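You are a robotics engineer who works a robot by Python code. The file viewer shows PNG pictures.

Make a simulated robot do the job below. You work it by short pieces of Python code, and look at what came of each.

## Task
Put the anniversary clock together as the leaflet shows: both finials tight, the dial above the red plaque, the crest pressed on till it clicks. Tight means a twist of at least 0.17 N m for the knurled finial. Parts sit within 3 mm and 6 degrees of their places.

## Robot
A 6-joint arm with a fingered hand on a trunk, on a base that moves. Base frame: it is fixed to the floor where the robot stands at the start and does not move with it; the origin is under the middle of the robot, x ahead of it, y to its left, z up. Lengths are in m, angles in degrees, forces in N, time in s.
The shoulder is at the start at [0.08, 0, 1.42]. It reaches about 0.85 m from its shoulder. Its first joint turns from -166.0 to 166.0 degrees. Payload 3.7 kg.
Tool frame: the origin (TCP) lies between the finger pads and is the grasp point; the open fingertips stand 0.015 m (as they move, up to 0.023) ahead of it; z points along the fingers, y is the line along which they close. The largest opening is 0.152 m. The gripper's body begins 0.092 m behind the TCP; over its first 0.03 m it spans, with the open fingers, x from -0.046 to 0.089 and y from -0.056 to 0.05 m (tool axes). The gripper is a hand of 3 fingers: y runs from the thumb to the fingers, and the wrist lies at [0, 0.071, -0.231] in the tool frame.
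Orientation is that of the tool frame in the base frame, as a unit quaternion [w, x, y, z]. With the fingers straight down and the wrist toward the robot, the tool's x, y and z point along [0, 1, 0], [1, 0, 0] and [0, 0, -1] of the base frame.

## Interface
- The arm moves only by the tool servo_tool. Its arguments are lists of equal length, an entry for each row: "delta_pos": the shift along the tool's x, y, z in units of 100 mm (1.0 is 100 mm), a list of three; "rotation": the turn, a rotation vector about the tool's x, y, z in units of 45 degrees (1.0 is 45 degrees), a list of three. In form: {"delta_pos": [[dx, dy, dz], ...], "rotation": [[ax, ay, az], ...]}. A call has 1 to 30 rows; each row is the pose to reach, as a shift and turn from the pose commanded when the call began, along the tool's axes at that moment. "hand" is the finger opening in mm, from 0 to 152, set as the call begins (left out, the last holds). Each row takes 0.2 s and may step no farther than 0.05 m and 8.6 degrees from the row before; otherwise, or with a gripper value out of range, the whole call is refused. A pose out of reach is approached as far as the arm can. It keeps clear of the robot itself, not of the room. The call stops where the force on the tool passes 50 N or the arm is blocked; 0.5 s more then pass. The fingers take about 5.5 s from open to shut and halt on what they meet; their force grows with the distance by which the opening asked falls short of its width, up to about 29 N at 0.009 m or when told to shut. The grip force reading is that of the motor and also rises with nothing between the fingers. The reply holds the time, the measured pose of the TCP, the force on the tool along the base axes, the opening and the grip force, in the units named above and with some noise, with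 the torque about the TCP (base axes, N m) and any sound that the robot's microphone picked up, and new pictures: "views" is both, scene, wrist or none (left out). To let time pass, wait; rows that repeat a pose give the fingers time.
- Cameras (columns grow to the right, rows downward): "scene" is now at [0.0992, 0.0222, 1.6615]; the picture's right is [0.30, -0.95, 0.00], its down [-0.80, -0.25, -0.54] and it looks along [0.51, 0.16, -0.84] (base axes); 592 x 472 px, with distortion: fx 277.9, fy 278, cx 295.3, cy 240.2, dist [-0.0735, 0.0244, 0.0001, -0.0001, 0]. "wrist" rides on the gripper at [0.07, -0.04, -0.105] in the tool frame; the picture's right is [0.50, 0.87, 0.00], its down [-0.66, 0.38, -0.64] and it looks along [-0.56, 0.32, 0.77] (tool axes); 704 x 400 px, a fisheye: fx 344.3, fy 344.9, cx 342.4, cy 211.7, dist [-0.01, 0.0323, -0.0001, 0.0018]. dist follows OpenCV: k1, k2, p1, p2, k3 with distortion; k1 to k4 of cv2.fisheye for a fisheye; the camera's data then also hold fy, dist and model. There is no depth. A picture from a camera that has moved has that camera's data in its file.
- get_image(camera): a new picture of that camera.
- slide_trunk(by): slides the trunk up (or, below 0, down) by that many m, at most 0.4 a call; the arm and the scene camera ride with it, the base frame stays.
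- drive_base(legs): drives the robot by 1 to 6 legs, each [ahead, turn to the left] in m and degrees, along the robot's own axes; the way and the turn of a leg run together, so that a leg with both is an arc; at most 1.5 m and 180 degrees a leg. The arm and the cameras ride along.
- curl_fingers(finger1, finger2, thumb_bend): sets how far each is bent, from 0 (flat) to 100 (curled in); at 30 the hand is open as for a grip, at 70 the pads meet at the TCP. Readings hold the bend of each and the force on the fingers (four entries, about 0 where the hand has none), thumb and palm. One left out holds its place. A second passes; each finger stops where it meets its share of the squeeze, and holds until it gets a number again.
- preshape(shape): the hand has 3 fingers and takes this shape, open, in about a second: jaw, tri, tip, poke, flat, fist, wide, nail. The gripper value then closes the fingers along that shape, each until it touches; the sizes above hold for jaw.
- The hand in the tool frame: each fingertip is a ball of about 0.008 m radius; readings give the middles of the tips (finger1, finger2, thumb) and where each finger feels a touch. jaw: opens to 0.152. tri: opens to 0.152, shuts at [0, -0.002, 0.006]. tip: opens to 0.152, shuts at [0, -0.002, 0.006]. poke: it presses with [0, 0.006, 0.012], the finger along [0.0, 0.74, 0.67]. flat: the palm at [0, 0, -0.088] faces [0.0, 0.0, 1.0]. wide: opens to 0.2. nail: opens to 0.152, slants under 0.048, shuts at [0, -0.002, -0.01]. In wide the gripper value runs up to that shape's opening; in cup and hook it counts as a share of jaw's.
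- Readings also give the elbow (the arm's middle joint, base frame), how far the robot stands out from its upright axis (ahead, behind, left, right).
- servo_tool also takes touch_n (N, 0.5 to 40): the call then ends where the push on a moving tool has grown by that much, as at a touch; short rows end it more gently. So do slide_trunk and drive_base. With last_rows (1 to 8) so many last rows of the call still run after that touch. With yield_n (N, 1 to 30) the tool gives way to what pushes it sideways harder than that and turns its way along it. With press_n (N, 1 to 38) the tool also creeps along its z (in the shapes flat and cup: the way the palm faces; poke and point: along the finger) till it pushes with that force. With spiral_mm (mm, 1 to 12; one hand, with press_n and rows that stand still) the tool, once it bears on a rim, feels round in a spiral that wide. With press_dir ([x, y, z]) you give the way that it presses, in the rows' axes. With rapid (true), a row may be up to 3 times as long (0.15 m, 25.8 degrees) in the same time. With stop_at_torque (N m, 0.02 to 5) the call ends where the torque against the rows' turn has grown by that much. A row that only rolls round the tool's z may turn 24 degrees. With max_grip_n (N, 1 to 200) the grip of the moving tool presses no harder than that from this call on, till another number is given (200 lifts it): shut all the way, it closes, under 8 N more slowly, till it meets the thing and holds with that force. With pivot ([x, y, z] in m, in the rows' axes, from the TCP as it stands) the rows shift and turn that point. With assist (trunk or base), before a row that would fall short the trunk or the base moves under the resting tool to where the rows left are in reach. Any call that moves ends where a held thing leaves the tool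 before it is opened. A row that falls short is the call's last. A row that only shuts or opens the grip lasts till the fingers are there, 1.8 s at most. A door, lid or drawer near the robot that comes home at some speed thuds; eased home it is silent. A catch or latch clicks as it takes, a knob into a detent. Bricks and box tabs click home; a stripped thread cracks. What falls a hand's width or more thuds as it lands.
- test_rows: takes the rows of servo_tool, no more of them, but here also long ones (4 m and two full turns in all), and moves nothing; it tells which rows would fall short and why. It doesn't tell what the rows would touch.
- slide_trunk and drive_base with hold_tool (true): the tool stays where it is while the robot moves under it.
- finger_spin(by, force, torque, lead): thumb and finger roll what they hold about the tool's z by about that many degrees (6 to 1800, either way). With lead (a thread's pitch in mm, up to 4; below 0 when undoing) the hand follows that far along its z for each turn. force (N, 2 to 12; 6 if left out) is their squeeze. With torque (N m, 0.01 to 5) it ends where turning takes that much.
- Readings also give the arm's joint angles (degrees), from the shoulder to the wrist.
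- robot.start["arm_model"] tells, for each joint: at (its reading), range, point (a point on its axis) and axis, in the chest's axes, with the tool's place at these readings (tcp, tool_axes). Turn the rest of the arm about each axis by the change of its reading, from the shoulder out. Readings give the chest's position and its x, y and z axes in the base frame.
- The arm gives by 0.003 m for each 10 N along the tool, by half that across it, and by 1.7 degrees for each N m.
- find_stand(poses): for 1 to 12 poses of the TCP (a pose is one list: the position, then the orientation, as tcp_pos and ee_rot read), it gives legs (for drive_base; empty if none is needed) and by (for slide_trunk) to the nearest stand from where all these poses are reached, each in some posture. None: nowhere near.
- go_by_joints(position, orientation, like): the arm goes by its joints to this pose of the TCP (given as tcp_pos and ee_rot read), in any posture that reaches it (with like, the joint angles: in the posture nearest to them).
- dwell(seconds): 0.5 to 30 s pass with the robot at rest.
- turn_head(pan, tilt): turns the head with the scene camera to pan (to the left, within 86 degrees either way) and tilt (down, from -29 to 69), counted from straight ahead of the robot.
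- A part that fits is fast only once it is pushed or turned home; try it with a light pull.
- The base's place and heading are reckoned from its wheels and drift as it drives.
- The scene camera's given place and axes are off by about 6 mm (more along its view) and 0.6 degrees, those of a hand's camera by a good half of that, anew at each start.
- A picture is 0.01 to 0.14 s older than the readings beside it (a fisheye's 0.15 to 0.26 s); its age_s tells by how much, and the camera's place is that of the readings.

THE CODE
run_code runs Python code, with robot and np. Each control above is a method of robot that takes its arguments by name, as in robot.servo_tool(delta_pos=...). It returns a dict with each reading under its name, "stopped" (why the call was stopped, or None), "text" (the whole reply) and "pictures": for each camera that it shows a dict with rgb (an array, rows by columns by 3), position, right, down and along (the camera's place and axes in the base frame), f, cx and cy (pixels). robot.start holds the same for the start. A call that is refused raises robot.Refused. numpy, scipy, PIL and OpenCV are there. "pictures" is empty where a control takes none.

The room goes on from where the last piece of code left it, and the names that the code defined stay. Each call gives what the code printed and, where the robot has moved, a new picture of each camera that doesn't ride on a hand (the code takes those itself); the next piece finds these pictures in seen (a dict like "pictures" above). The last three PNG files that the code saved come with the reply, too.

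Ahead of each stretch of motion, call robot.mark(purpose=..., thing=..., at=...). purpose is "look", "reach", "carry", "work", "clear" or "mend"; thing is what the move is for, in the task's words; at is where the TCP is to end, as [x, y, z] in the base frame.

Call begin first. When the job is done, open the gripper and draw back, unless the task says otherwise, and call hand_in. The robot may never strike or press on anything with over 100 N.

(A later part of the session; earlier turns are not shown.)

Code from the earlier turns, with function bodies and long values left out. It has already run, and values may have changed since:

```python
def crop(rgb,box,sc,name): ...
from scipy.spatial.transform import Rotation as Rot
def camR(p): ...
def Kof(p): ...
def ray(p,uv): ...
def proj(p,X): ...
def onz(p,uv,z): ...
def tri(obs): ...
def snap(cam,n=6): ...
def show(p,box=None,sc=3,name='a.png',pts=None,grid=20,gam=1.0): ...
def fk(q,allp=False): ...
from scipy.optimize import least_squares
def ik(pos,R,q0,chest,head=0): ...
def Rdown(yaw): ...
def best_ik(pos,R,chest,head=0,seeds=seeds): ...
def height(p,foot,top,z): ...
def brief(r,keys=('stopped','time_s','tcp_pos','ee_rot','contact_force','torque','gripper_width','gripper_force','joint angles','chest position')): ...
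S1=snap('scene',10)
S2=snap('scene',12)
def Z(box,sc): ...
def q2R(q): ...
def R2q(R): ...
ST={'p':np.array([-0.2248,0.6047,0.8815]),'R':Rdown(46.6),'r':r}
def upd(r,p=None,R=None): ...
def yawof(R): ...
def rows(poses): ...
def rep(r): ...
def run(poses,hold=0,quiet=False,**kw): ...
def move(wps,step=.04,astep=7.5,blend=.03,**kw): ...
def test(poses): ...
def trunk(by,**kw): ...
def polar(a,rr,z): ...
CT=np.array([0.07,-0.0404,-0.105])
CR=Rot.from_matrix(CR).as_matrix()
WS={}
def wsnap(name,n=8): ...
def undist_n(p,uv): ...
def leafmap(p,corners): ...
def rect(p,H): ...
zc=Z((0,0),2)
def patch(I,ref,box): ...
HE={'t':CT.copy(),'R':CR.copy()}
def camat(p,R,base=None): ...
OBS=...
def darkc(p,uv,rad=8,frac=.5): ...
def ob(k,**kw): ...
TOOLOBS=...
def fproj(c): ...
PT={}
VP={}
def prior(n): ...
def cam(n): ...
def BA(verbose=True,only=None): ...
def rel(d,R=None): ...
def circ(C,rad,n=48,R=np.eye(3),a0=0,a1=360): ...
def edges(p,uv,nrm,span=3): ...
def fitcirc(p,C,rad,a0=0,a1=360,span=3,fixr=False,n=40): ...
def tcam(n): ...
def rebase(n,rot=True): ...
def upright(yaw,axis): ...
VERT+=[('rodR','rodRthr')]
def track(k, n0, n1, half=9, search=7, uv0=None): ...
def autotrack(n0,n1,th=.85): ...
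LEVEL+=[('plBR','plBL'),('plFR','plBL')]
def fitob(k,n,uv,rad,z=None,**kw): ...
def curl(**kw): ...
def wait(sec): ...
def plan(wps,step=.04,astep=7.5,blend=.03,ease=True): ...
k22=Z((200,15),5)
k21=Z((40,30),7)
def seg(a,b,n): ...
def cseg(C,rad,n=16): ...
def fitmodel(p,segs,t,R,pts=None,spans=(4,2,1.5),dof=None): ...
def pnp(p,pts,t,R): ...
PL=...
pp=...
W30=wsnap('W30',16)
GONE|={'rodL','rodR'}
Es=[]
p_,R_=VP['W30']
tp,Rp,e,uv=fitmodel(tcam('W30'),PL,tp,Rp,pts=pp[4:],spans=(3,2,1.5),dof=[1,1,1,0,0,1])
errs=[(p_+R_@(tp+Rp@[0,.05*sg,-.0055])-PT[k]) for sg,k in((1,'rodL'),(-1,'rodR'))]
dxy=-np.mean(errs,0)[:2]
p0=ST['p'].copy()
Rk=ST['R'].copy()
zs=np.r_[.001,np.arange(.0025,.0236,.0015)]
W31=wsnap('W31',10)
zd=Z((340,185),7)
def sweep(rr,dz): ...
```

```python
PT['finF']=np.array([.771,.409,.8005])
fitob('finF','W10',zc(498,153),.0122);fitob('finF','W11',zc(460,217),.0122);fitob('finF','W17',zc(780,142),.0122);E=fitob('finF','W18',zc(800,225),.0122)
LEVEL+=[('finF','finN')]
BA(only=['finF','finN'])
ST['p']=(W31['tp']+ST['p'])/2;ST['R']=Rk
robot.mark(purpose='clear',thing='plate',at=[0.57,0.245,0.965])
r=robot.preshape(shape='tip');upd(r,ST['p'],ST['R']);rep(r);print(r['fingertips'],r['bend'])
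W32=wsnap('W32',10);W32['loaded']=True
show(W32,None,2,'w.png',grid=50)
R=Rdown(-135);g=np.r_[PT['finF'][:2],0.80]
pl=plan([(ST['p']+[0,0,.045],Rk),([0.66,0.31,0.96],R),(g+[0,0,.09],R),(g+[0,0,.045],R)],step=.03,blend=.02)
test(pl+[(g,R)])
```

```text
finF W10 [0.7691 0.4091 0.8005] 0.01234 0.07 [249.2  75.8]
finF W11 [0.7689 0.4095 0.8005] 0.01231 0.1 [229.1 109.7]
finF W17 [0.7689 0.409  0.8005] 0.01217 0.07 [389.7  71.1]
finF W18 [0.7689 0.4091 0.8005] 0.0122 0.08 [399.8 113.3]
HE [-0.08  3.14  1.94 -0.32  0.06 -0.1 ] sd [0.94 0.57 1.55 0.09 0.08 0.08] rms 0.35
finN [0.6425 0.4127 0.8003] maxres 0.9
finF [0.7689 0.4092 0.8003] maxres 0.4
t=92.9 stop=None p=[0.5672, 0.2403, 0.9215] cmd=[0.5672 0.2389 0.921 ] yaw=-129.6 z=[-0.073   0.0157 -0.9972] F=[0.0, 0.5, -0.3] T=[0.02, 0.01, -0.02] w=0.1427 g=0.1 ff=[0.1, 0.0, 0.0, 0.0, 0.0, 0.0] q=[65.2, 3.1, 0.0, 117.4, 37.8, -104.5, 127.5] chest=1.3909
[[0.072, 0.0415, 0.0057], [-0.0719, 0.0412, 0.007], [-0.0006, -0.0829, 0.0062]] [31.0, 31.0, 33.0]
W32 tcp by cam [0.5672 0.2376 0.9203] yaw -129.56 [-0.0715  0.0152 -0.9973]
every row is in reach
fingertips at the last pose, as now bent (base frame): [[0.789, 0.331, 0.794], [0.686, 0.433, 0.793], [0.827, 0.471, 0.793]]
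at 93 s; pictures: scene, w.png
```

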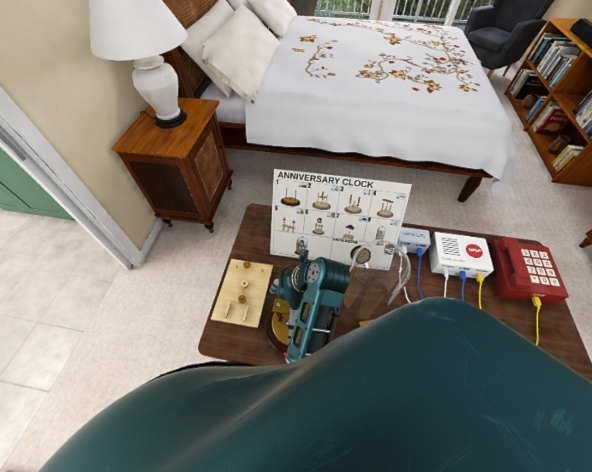

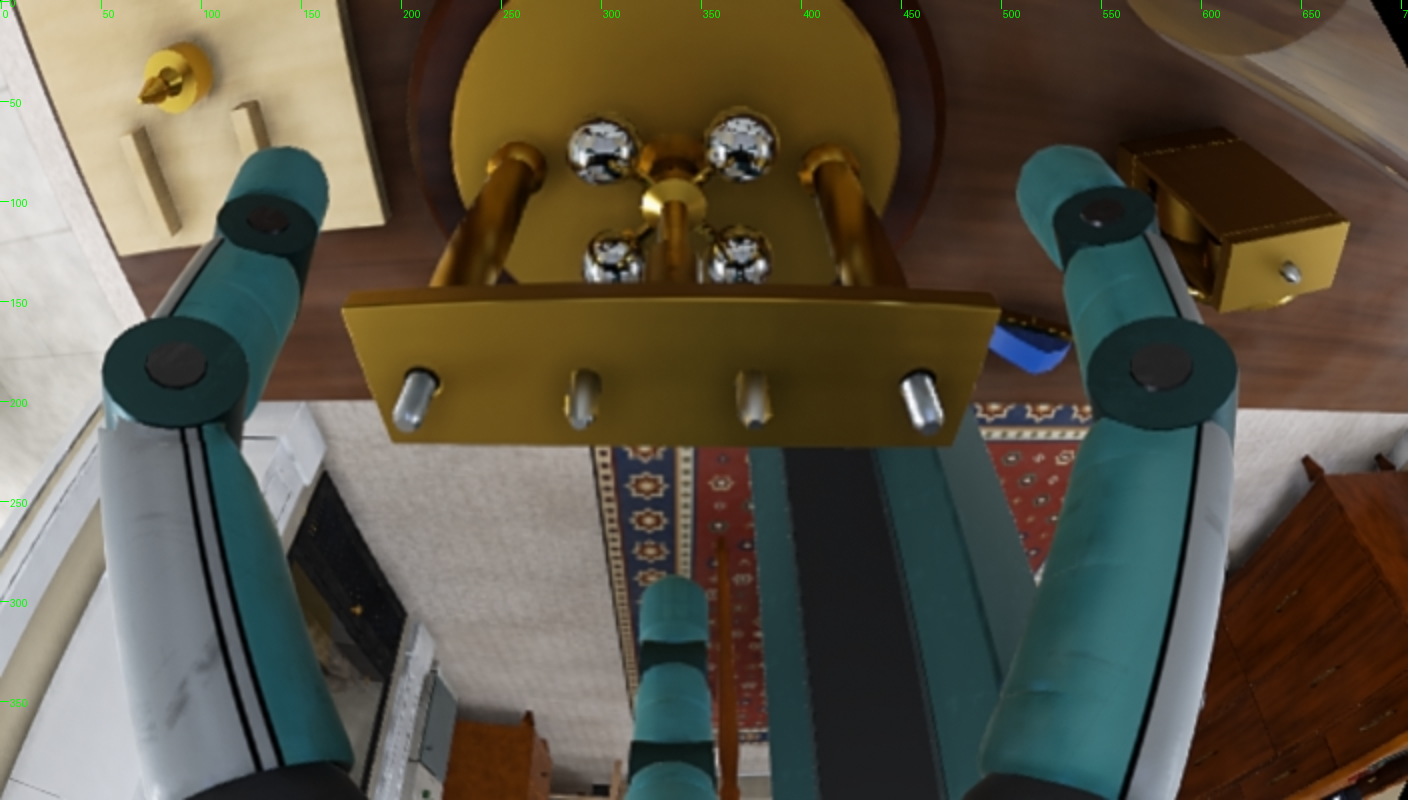

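```python
tc=camat(np.zeros(3),np.eye(3))
def capRZ(uv,ang,side,hw_=.0095):
    e_=np.array([np.cos(np.radians(ang)),np.sin(np.radians(ang)),0]);n_=side*np.array([-e_[1],e_[0],0])
    d_=ray(tc,uv);X=tc['position']+d_*(hw_-tc['position']@n_)/(d_@n_);return round(X@e_,4),round(X[2],4)
print('open35 f1',capRZ((436.3,143.1),30,-1,.0085),capRZ(zc(1025,376),30,-1),'thumb',capRZ((244.7,156.5),-90,1,.0085),capRZ(zc(294,373),-90,1))
print('open10 f1',capRZ(zc(806,315),30,-1,.0085),capRZ(zc(957,396),30,-1),'thumb',capRZ(zc(570,348),-90,1,.0085),capRZ(zc(382,396),-90,1))
print('open102 f1',capRZ(zc(1042,231),30,-1,.0085),capRZ(zc(1162,366),30,-1),'thumb',capRZ(zc(336,256),-90,1,.0085),capRZ(zc(162,365),-90,1))
robot.mark(purpose='reach',thing='first finial',at=[0.769,0.409,0.8025])
pl=plan([(ST['p']+[0,0,.045],Rk),([0.66,0.31,0.96],R),(g+[0,0,.09],R),(g+[0,0,.04],R)],step=.027,blend=.02)
r=run(pl,hand=42)
print(r['fingertips'])
W33=wsnap('W33',10);W33['loaded']=True
show(W33,None,2,'w.png',grid=50)
```

```text
open35 f1 (np.float64(0.0421), np.float64(-0.0102)) (np.float64(0.0547), np.float64(-0.043)) thumb (np.float64(0.0366), np.float64(-0.014)) (np.float64(0.0564), np.float64(-0.0435))
open10 f1 (np.float64(0.0303), np.float64(-0.0095)) (np.float64(0.0461), np.float64(-0.0415)) thumb (np.float64(0.0228), np.float64(-0.0135)) (np.float64(0.0452), np.float64(-0.041))
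open102 f1 (np.float64(0.0698), np.float64(-0.0148)) (np.float64(0.0694), np.float64(-0.0504)) thumb (np.float64(0.0624), np.float64(-0.0165)) (np.float64(0.0708), np.float64(-0.0511))
t=96.6 stop=None p=[0.7679, 0.4118, 0.8398] cmd=[0.7689 0.4092 0.84  ] yaw=-134.9 z=[-0.006 -0.004 -1.   ] F=[0.1, -0.6, 0.1] T=[0.03, -0.02, -0.03] w=0.0418 g=0.1 ff=[0.0, 0.0, 0.1, 0.0, 0.0, 0.1] q=[36.0, 31.7, 0.0, 55.6, 25.9, -55.7, 136.9] chest=1.3909
   > joints allow a turn about the tool's z of: [20.0, -40.0]
[[0.0255, 0.0147, 0.0065], [-0.0252, 0.0153, 0.0062], [0.0006, -0.029, 0.0054]]
W33 tcp by cam [0.7669 0.4102 0.839 ] yaw -134.98 [-0.003  -0.0047 -1.    ]
at 97 s; pictures: scene, w.png
```

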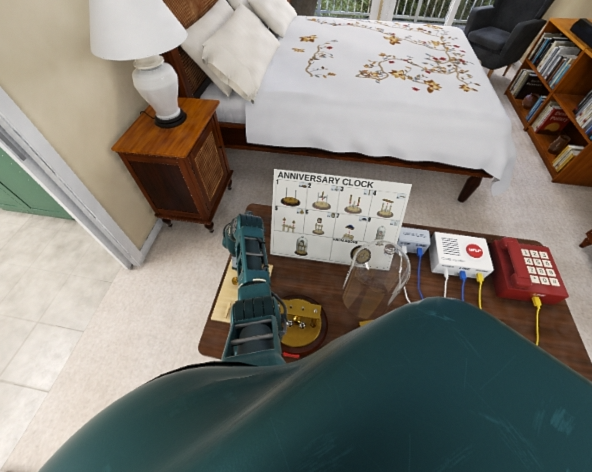

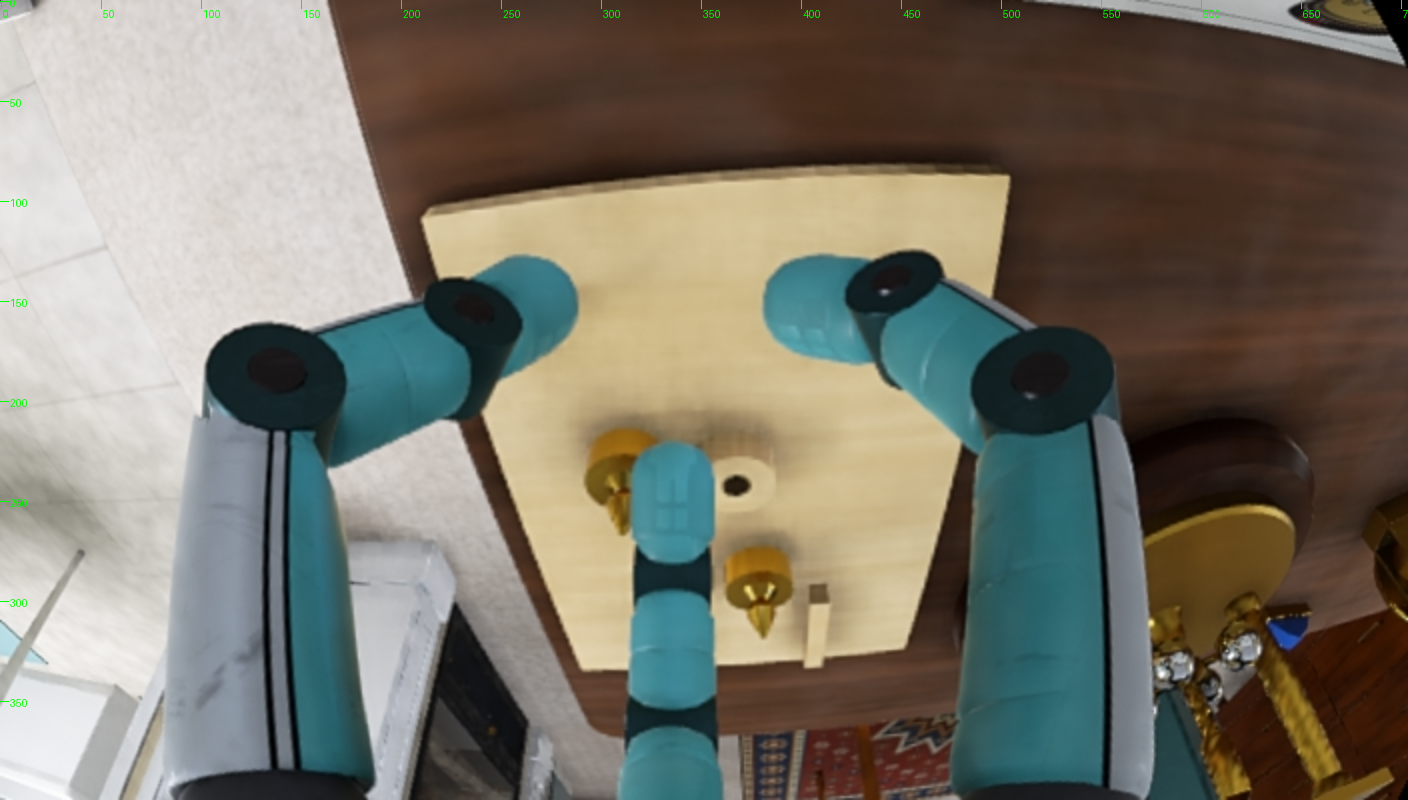

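```python
GONE|={'finF'}
ob('boss',W33=darkc(W33,zc(737,485),10));ob('tray3',W33=zc(1010,177));ob('tray4',W33=zc(421,218));ob('tray1',W33=zc(582,671));ob('tray2',W33=zc(906,648))
ob('finNtip',W21=k21(381,319),W22=k22(727,276),W33=zc(764,637));VERT+=[('finN','finNtip')]
BA(only=['W33','boss','finNtip','finN','tray3'])
c33=cam('W33')
ftip=onz(c33,zc(623,533),PT['finNtip'][2]);print(ftip)
C,rr,e,E=fitcirc(c33,np.r_[ftip[:2],.7866],.0122,a0=-50,a1=70,fixr=True);print(C,e)
show(W33,(270,190,440,345),7,'a.png',pts=np.r_[E,proj(c33,circ(np.r_[C[:2],.8003],.0122))])
show(W33,(520,190,704,400),5,'b.png',pts=proj(c33,np.r_[circ(PT['disc'],.0735,60),circ(PT['rodLf'],.0093,24),circ(PT['rodRf'],.0093,24)]))
```

```text
HE [ 0.08  3.05  1.73 -0.32  0.06 -0.08] sd [0.93 0.56 1.54 0.09 0.08 0.07] rms 0.35
W33 [0.7663 0.4102 0.8396] -cmd(mm) [-2.6  1.  -0.4] [-0.01  0.04 -0.04]
finN [0.6427 0.4127 0.8002] maxres 0.9
boss [0.6961 0.41   0.7985] maxres 0.4
tray3 [0.7711 0.3208 0.7861] maxres 0.4
finNtip [0.6427 0.4127 0.8194] maxres 0.3
[0.7072 0.4408 0.8194]
[0.7048 0.4418 0.7866] 0.0832808475922141
at 97 s; pictures: a.png, b.png
```

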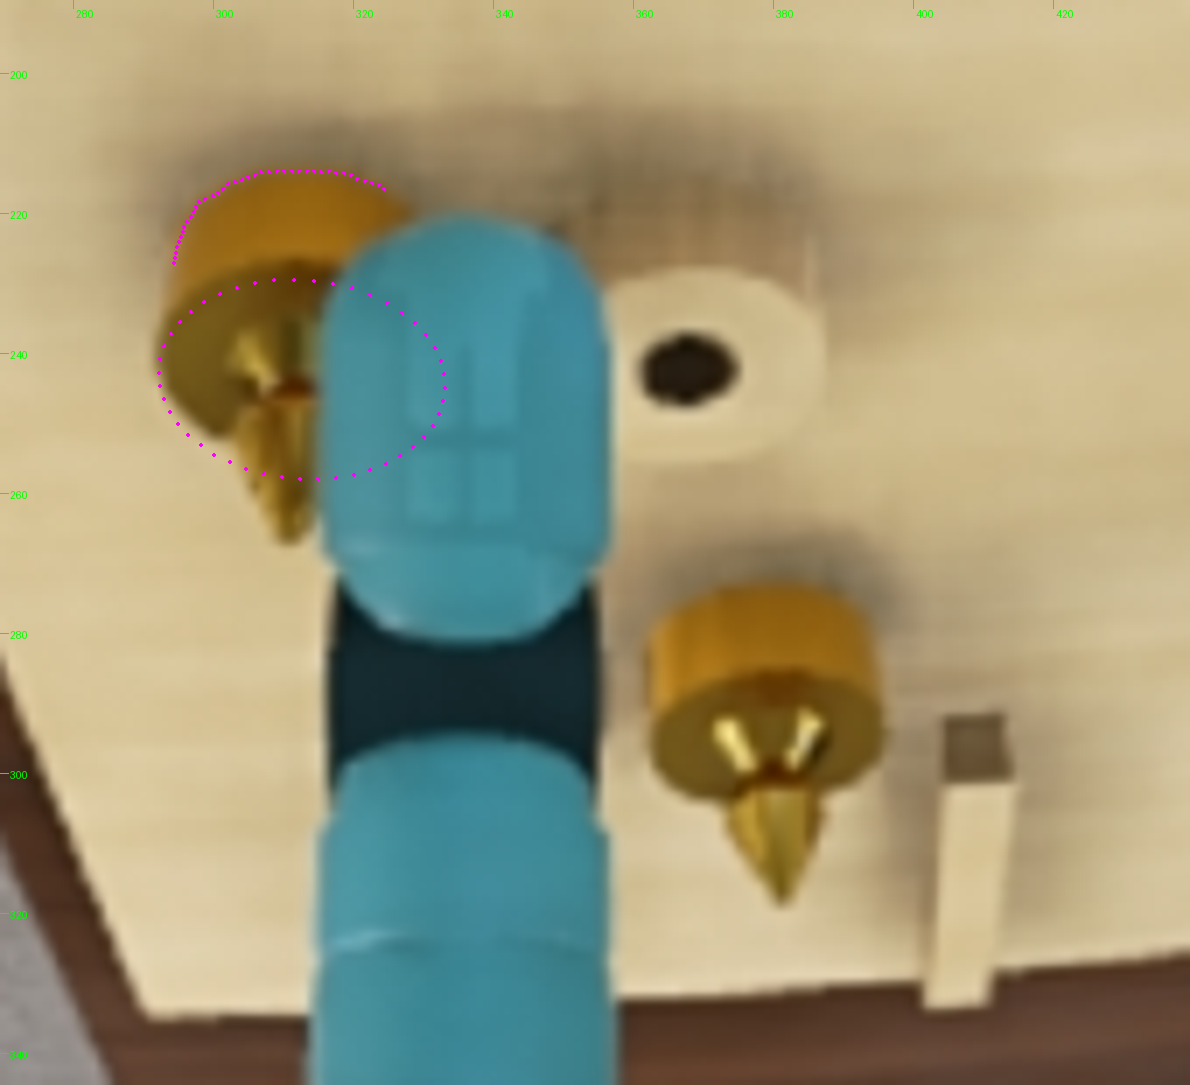

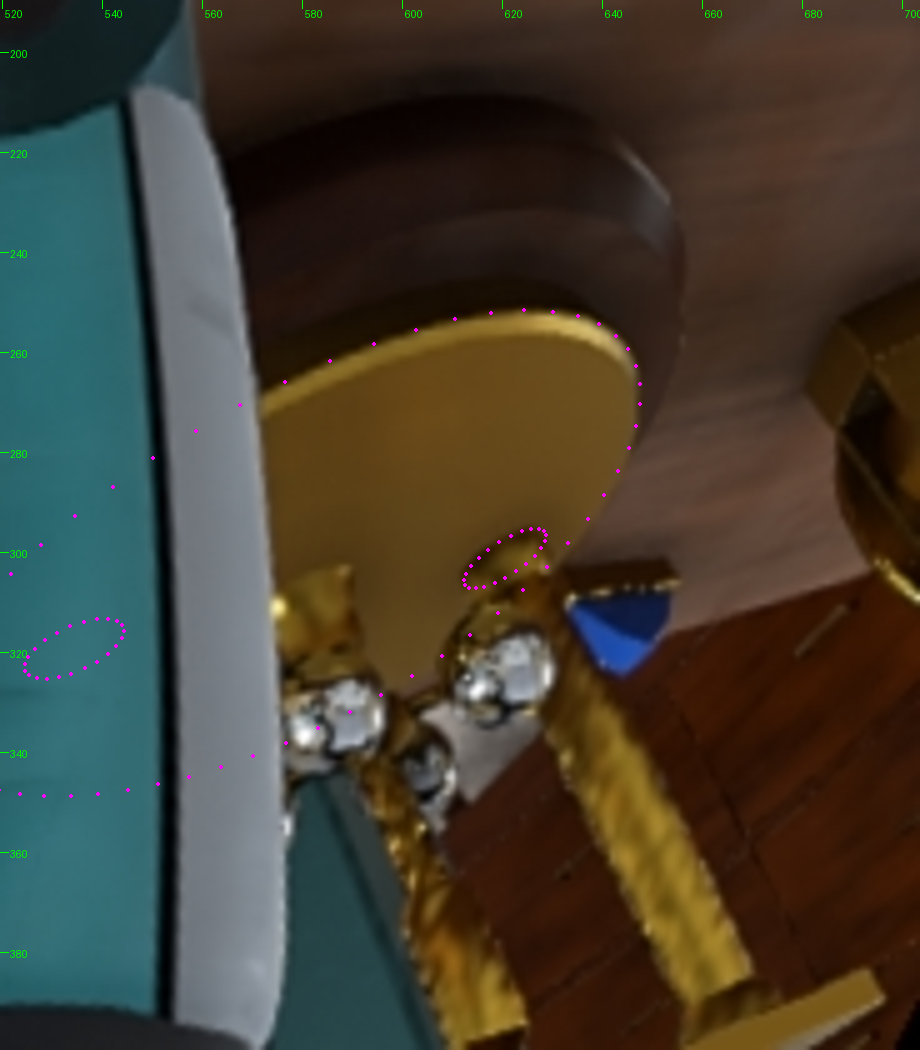

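```python
robot.mark(purpose='reach',thing='first finial',at=[0.707,0.441,0.8025])
rebase('W33');R=Rdown(-113)
r=move([([0.74,0.424,0.85],Rdown(-125)),([0.707,0.441,0.842],R)],step=.02,blend=.01,hand=40)
W34=wsnap('W34',10);W34['loaded']=True
PT['finG']=np.array([.707,.441,.8002])
show(W34,None,2,'w.png',grid=50,pts=proj(cam('W34'),circ(PT['finG'],.0122)))
```

```text
t=98.1 stop=None p=[0.7085, 0.4416, 0.8426] cmd=[0.707 0.441 0.842] yaw=-113.0 z=[ 0.0086  0.0023 -1.    ] F=[0.9, -0.5, -0.3] T=[-0.02, -0.01, -0.01] w=0.0397 g=0.0 ff=[0.1, 0.1, 0.0, 0.1, 0.0, 0.1] q=[33.3, 23.8, 0.0, 69.6, 33.5, -70.1, 121.1] chest=1.3909
   > joints allow a turn about the tool's z of: [40.0, -70.0]
W34 tcp by cam [0.7077 0.4407 0.8425] yaw -112.89 [ 0.0088  0.003  -1.    ]
at 98 s; pictures: scene, w.png
```

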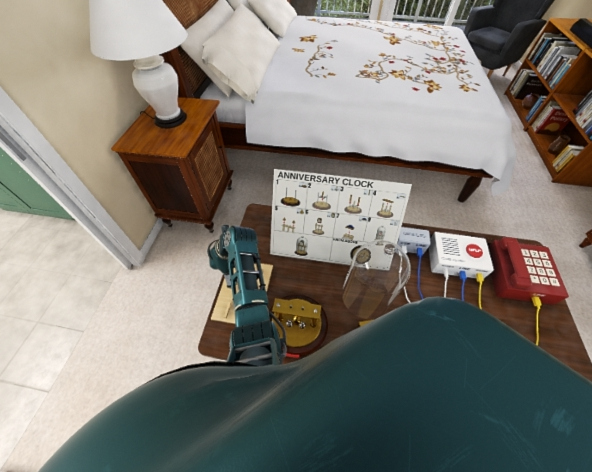

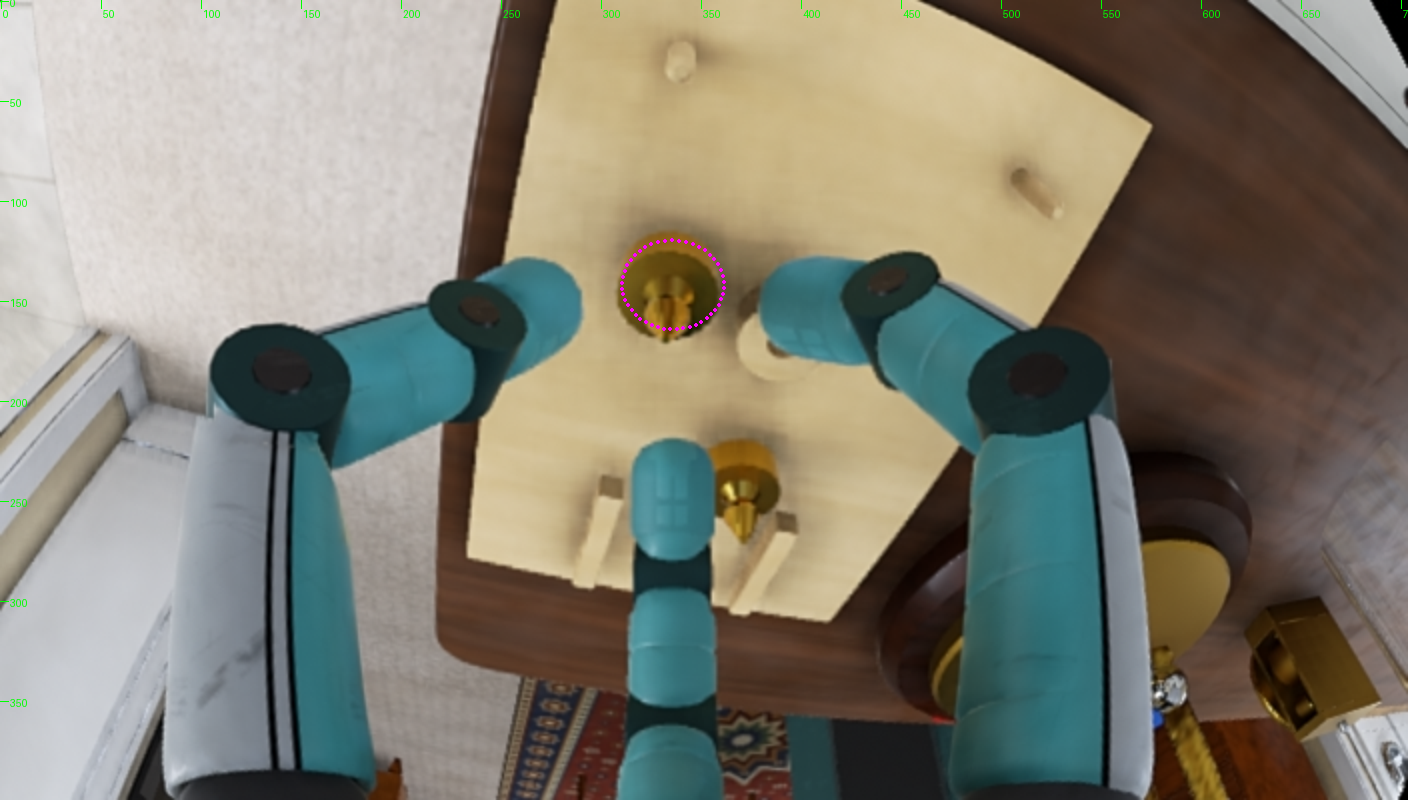

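```python
ob('tray3',W34=zc(1153,125));ob('tray1',W34=zc(467,556));ob('tray2',W34=zc(830,622));ob('finNtip',W34=zc(743,541));ob('movTFL',W34=zc(1313,740));ob('movBBR',W34=zc(1317,597))
BA(only=['W34'])
c34=cam('W34')
C,rr,e,E=fitcirc(c34,onz(c34,zc(669,295),.8002),.0122);print(C,rr,e)
C2,rr,e,E2=fitcirc(c34,np.r_[C[:2],.7863],.0122,a0=-50,a1=60,fixr=True);print(C2,rr,e)
print(fitcirc(cam('W33'),[.707,.441,.8002],.0122,a0=0,a1=110,fixr=True)[:3])
show(W34,(290,100,380,190),10,'a.png',pts=np.r_[E,E2],gam=.8)
```

```text
HE [-0.22  3.21  2.19 -0.33  0.07 -0.09] sd [0.87 0.53 1.5  0.08 0.08 0.07] rms 0.49
W34 [0.7087 0.4404 0.8417] -cmd(mm) [ 1.7 -0.6 -0.3] [-0.13 -0.08 -0.48]
[0.7053 0.4415 0.8002] 0.012270171880809175 0.0580800690328084
[0.7043 0.4414 0.7863] 0.0122 0.058871827327354465
(array([0.7065, 0.4413, 0.8002]), 0.0122, np.float64(0.12473066719944585))
at 98 s; pictures: a.png
```

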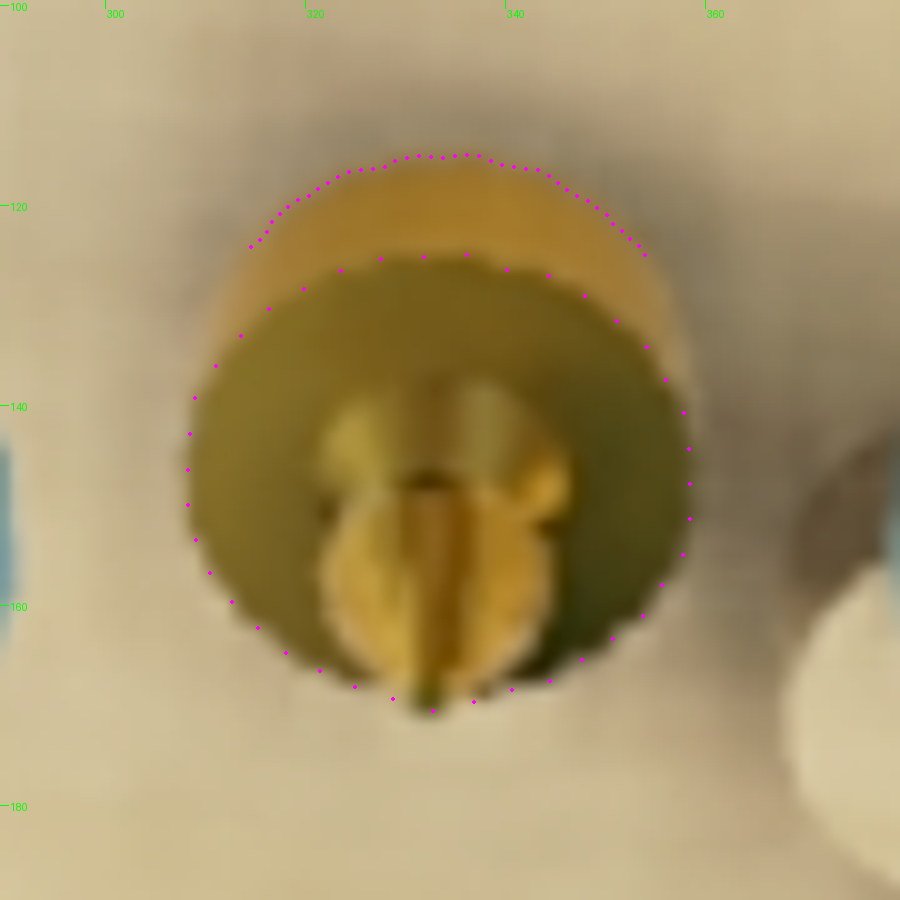

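```python
def resid(n):
    for k in OBS:
        if n in OBS[k] and k in PT: print(k,(proj(cam(n),PT[k])-OBS[k][n]).round(1),end='; ')
    print()
def prune(n,th=2.5):
    for k in OBS:
        if n in OBS[k] and k in PT and np.abs(proj(cam(n),PT[k])-OBS[k][n]).max()>th: del OBS[k][n];print('dropped',k)
resid('W34');prune('W34');BA(only=['W34']);resid('W34')
c34=cam('W34');C,rr,e,E=fitcirc(c34,onz(c34,zc(669,295),.8002),.0122);print(C,rr,e)
rebase('W34')
g=np.r_[C[:2],0.8022]-R@np.array([-.0005,.0005,0])
r=move([(g+[0,0,.028],R),(g,R)],step=.014,blend=.005)
W35=wsnap('W35',10);W35['loaded']=True
show(W35,None,2,'w.png',grid=50)
```

```text
tray1 [-0.4 -0.1]; tray2 [-0.1 -0.2]; movTFL [-7.4  0.9]; movBBR [ 0.8 -0.1]; tray3 [-0. -0.]; finNtip [ 1.  -0.5]; 
dropped movTFL
HE [-0.21  3.2   2.14 -0.32  0.07 -0.09] sd [0.87 0.53 1.5  0.09 0.08 0.07] rms 0.35
W34 [0.7087 0.4404 0.8418] -cmd(mm) [ 1.7 -0.6 -0.2] [-0.12 -0.07 -0.33]
tray1 [-0.7 -0.4]; tray2 [-0.4 -0.1]; movBBR [0.2 0.3]; tray3 [0.1 0.4]; finNtip [ 0.8 -0.6]; 
[0.7052 0.4415 0.8002] 0.012278985450789896 0.05892413057223718
t=99.5 stop=None p=[0.7054, 0.4435, 0.8045] cmd=[0.7059 0.4417 0.8022] yaw=-112.5 z=[-0.0039  0.0008 -1.    ] F=[-0.5, -0.5, 2.1] T=[-0.04, -0.04, 0.0] w=0.04 g=0.1 ff=[2.1, 0.7, 0.0, 0.1, 0.0, 0.0] q=[33.2, 25.4, 0.0, 58.5, 35.9, -63.1, 115.3] chest=1.3907
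   > touch: [[0.0234, 0.0136, 0.0156], [-0.0226, 0.0152, 0.0156], -]
   > joints allow a turn about the tool's z of: [40.0, -40.0]
W35 tcp by cam [0.7051 0.442  0.8042] yaw -112.52 [-0.0055  0.0011 -1.    ]
at 99 s; pictures: scene, w.png
```

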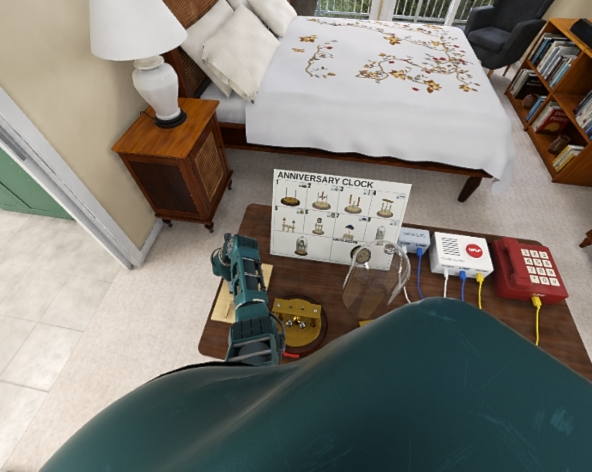

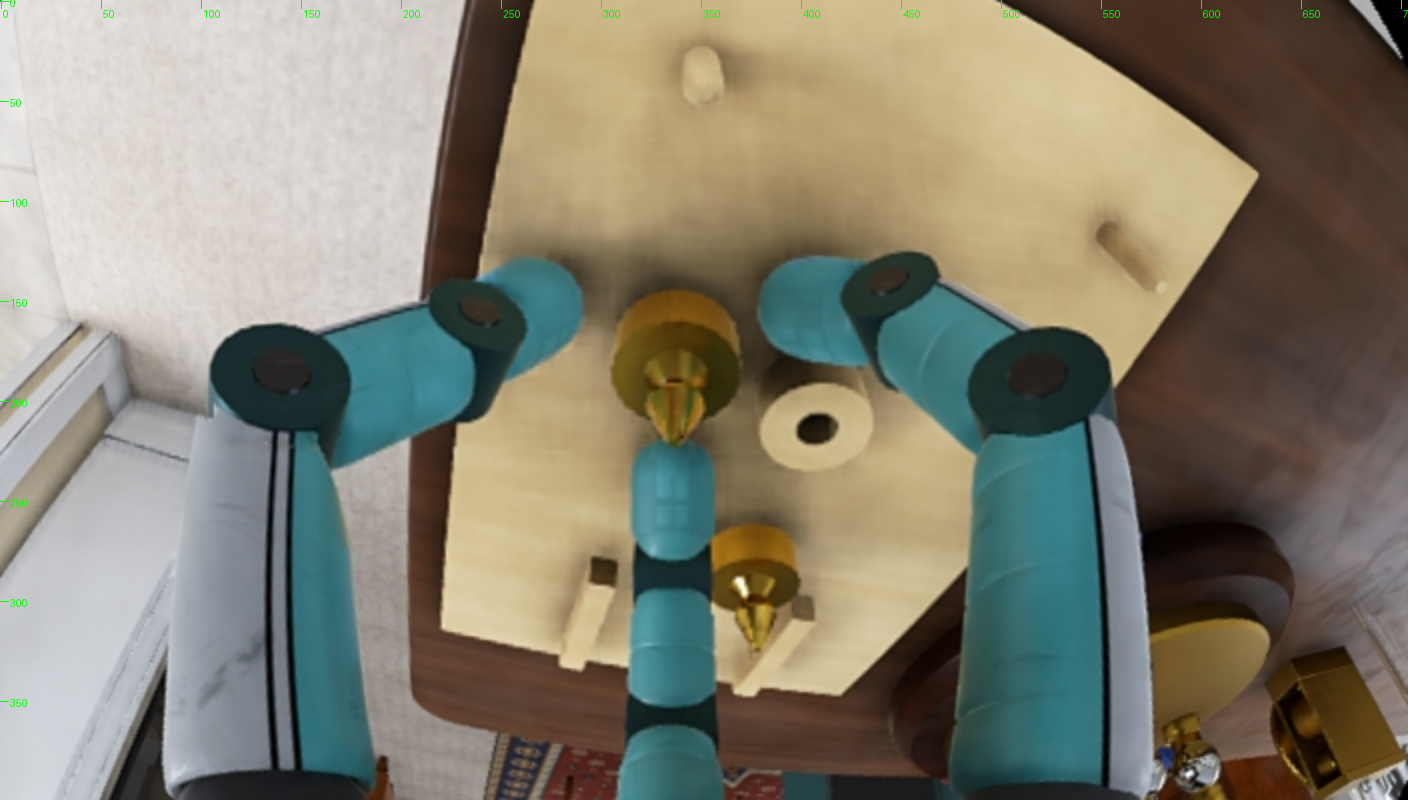

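```python
r=run([rel([0,0,.0012])],hold=2,hand=0,max_grip_n=10)
print(r['fingertips'])
W36=wsnap('W36',10);W36['loaded']=True
ob('tray3',W35=zc(1260,175));ob('tray1',W35=zc(441,628));ob('tray2',W35=zc(842,696));ob('finNtip',W35=zc(757,650));ob('boss',W35=darkc(W35,zc(817,428),14))
import inspect
ZC=[('W35','tray3',0.0155)]
def BA(verbose=True,only=None):
    ks=[k for k in OBS if len(OBS[k])>=2];vs=sorted({n for k in ks for n in OBS[k]})
    pr=[prior(n) for n in vs];pp=np.array([x[0] for x in pr]);pR=np.array([x[1] for x in pr])
    X0=np.array([tri([(cam(n),uv) for n,uv in OBS[k].items()])[0] if k not in PT else PT[k] for k in ks])
    ii=np.array([(i,vs.index(n)) for i,k in enumerate(ks) for n in OBS[k]]);UV=np.array([uv for k in ks for uv in OBS[k].values()])
    nv=len(vs);lag=np.array([2.5 if n in('W1','W2','W3','W5','W6','W9','W10','W12','W17','W19') else 1. for n in vs])[:,None]
    def un(x):
        t=CT+x[:3]*1e-3;R=CR@Rot.from_rotvec(x[3:6],degrees=True).as_matrix();V=x[6:6+6*nv].reshape(-1,6)
        return t,R,V,pp+V[:,:3]*1e-3,Rot.from_rotvec(V[:,3:],degrees=True).as_matrix()@pR,X0+x[6+6*nv:].reshape(-1,3)*1e-3
    def fun(x):
        t,R,V,P,Rs,X=un(x)
        c=(np.einsum('nji,nj->ni',Rs[ii[:,1]],X[ii[:,0]]-P[ii[:,1]])-t)@R
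        res=[((fproj(c)-UV)/.5).ravel(),x[:3]/2.5,x[3:6]/.3,(V[:,:3]/.7/lag).ravel(),(V[:,3:]/.12).ravel()]
        for p_,uv,sg in TOOLOBS: res.append((fproj((np.array(p_)-t)@R)-uv)/np.array(sg))
        for k1,k2 in VERT:
            if k1 in ks and k2 in ks: res.append((X[ks.index(k1)]-X[ks.index(k2)])[:2]/3e-4)
        for k1,k2 in LEVEL:
            if k1 in ks and k2 in ks: res.append((X[ks.index(k1)]-X[ks.index(k2)])[2:]/2e-4)
        for n,k,dz in ZC: res.append([(P[vs.index(n)][2]-X[ks.index(k)][2]-dz)/3e-4])
        return np.concatenate(res)
    sol=least_squares(fun,np.zeros(6+6*nv+3*len(ks)),loss='soft_l1',f_scale=2)
    t,R,V,P,Rs,X=un(sol.x);HE['t']=t;HE['R']=R
    sd=np.sqrt(np.diag(np.linalg.pinv(sol.jac.T@sol.jac)))
    for j,n in enumerate(vs): VP[n]=(P[j],Rs[j])
    e=fun(sol.x)[:2*len(ii)].reshape(-1,2)*.5
    print('HE',sol.x[:6].round(2),'sd',sd[:6].round(2),'rms',np.sqrt((e**2).mean()).round(2))
    for j,n in enumerate(vs):
        if only is None or n in only: print(n,P[j],'-cmd(mm)',((P[j]-WS[n]['cmd_p'])*1e3).round(1),V[j].round(2))
    for i,k in enumerate(ks):
        PT[k]=X[i]
        if verbose and (only is None or k in only): print(k,X[i],'maxres %.1f'%np.abs(e[ii[:,0]==i]).max())
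BA(only=['W35','tray3','finN','finNtip','rodL','rodR','rodRf'])
show(W36,(270,120,400,250),8,'a.png',gam=.8)
```

```text
t=100.5 stop=None p=[0.7051, 0.4425, 0.8056] cmd=[0.7059 0.4417 0.8034] yaw=-112.5 z=[-0.0059  0.0012 -1.    ] F=[1.1, 0.0, 2.7] T=[-0.05, -0.03, 0.0] w=0.0183 g=6.6 ff=[3.2, 1.9, 0.0, 0.0, 1.0, 0.0] q=[33.3, 25.3, 0.0, 58.8, 35.9, -63.4, 115.4] chest=1.3907
   > mean force: [0.23, -0.3, 1.27]
   > touch: [[0.0142, 0.0085, 0.0109], [-0.011, 0.0064, 0.0096], [0.0012, -0.0121, 0.0075]]
   > joints allow a turn about the tool's z of: [40.0, -50.0]
[[0.0173, 0.0101, 0.0064], [-0.015, 0.0093, 0.0067], [0.0006, -0.0193, 0.0066]]
W36 tcp by cam [0.7053 0.4406 0.8047] yaw -112.45 [-0.0049  0.0022 -1.    ]
HE [-0.22  3.12  1.12 -0.27  0.11 -0.19] sd [0.67 0.46 0.52 0.09 0.08 0.09] rms 0.34
W35 [0.7047 0.4417 0.8032] -cmd(mm) [-1.2 -0.1  1. ] [-0.35 -0.31 -1.04  0.1   0.02  0.02]
finN [0.6424 0.4128 0.8015] maxres 0.8
rodR [0.5575 0.1908 0.9285] maxres 0.4
rodRf [0.5577 0.1907 0.8123] maxres 0.8
rodL [0.5743 0.289  0.9286] maxres 1.5
tray3 [0.7711 0.3212 0.7876] maxres 0.5
finNtip [0.6424 0.4129 0.8209] maxres 0.7
at 100 s; pictures: scene, a.png
```

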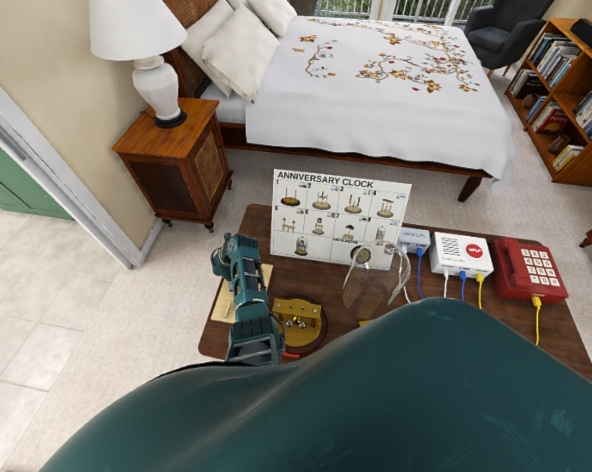

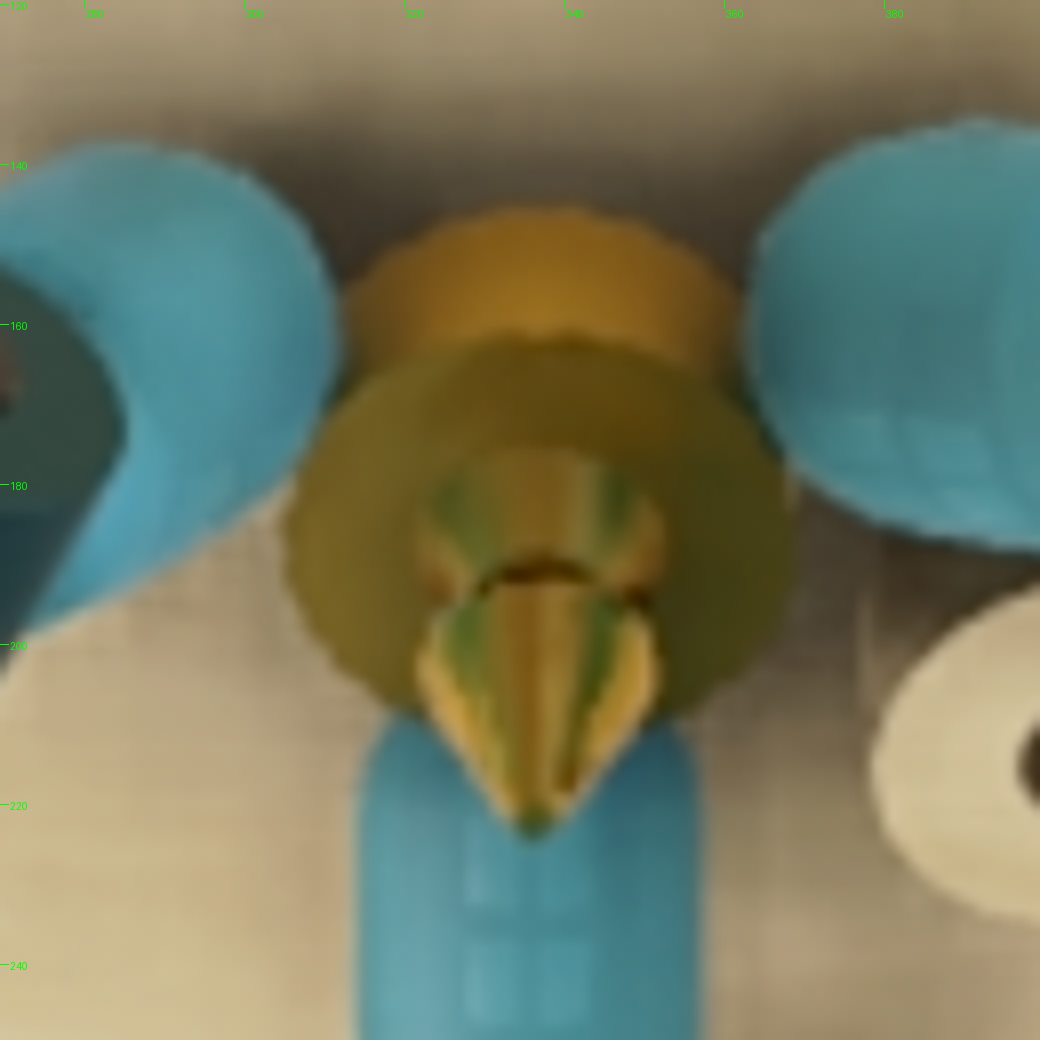

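```python
t_=tcam('W36')
zb=0.0165;kh=PT['finN'][2]-PT['tray3'][2];th=PT['finNtip'][2]-PT['tray3'][2];print(kh,th)
print(fitcirc(t_,onz(t_,(336.7,186.5),zb-kh),.0122,a0=-160,a1=110)[:3],onz(t_,Z((270,120),8)(533,822),zb-th))
robot.mark(purpose='carry',thing='first finial onto the right rod',at=[0.5575,0.191,0.942])
ST['p']=np.array([0.7050,0.4416,0.8037])
r=trunk(0.085)
R=Rdown(-116)
pl=plan([([0.66,0.36,0.965],R),([0.59,0.225,0.965],R),([0.585,0.196,0.955],R)],step=.035,blend=.025)
test(pl+[(np.array([.5575,.191,.948]),R)])
r=run(pl)
W37=wsnap('W37',10);W37['loaded']=True
show(W37,None,2,'w.png',grid=50)
show(W37,(220,120,420,270),7,'a.png',gam=.8,pts=proj(cam('W37'),np.array([PT['rodL'],PT['rodR']])))
```

```text
0.01386704765246094 0.033222823001091806
(array([0.0006, 0.0006, 0.0026]), np.float64(0.012452648864225578), np.float64(0.11658109581217432)) [ 0.0006  0.0005 -0.0167]
t=102.1 stop=None p=[0.7048, 0.4427, 0.8887] cmd=[0.705  0.4416 0.8887] yaw=-112.5 z=[-0.0075  0.0035 -1.    ] F=[-0.5, -0.4, -1.1] T=[0.01, -0.02, -0.03] w=0.0211 g=9.9 ff=[8.7, 8.3, 0.1, 0.0, 9.0, 0.0] q=[33.2, 25.3, 0.0, 58.5, 36.0, -63.1, 115.3] chest=1.4739
   > touch: [[0.0119, 0.0067, 0.0063], [-0.0091, 0.005, 0.0064], [0.0007, -0.012, 0.006]]
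every row is in reach
fingertips at the last pose, as now bent (base frame): [[0.571, 0.175, 0.942], [0.544, 0.19, 0.942], [0.568, 0.208, 0.942]]
t=104.9 stop=None p=[0.5889, 0.1964, 0.9552] cmd=[0.585 0.196 0.955] yaw=-115.8 z=[-0.0074  0.0037 -1.    ] F=[0.1, -1.4, -1.1] T=[-0.05, -0.04, 0.01] w=0.021 g=10.0 ff=[9.1, 8.5, 0.0, 0.0, 9.1, 0.1] q=[72.2, 6.6, 0.0, 100.9, 41.5, -103.5, 101.8] chest=1.4739
   > touch: [[0.0122, 0.0072, 0.0061], [-0.0087, 0.0051, 0.0058], [0.0015, -0.0122, 0.0064]]
   > joints allow a turn about the tool's z of: [70.0, -20.0]
W37 tcp by cam [0.5876 0.1953 0.9553] yaw -115.76 [-0.0051  0.0044 -1.    ]
at 105 s; pictures: scene, w.png, a.png
```

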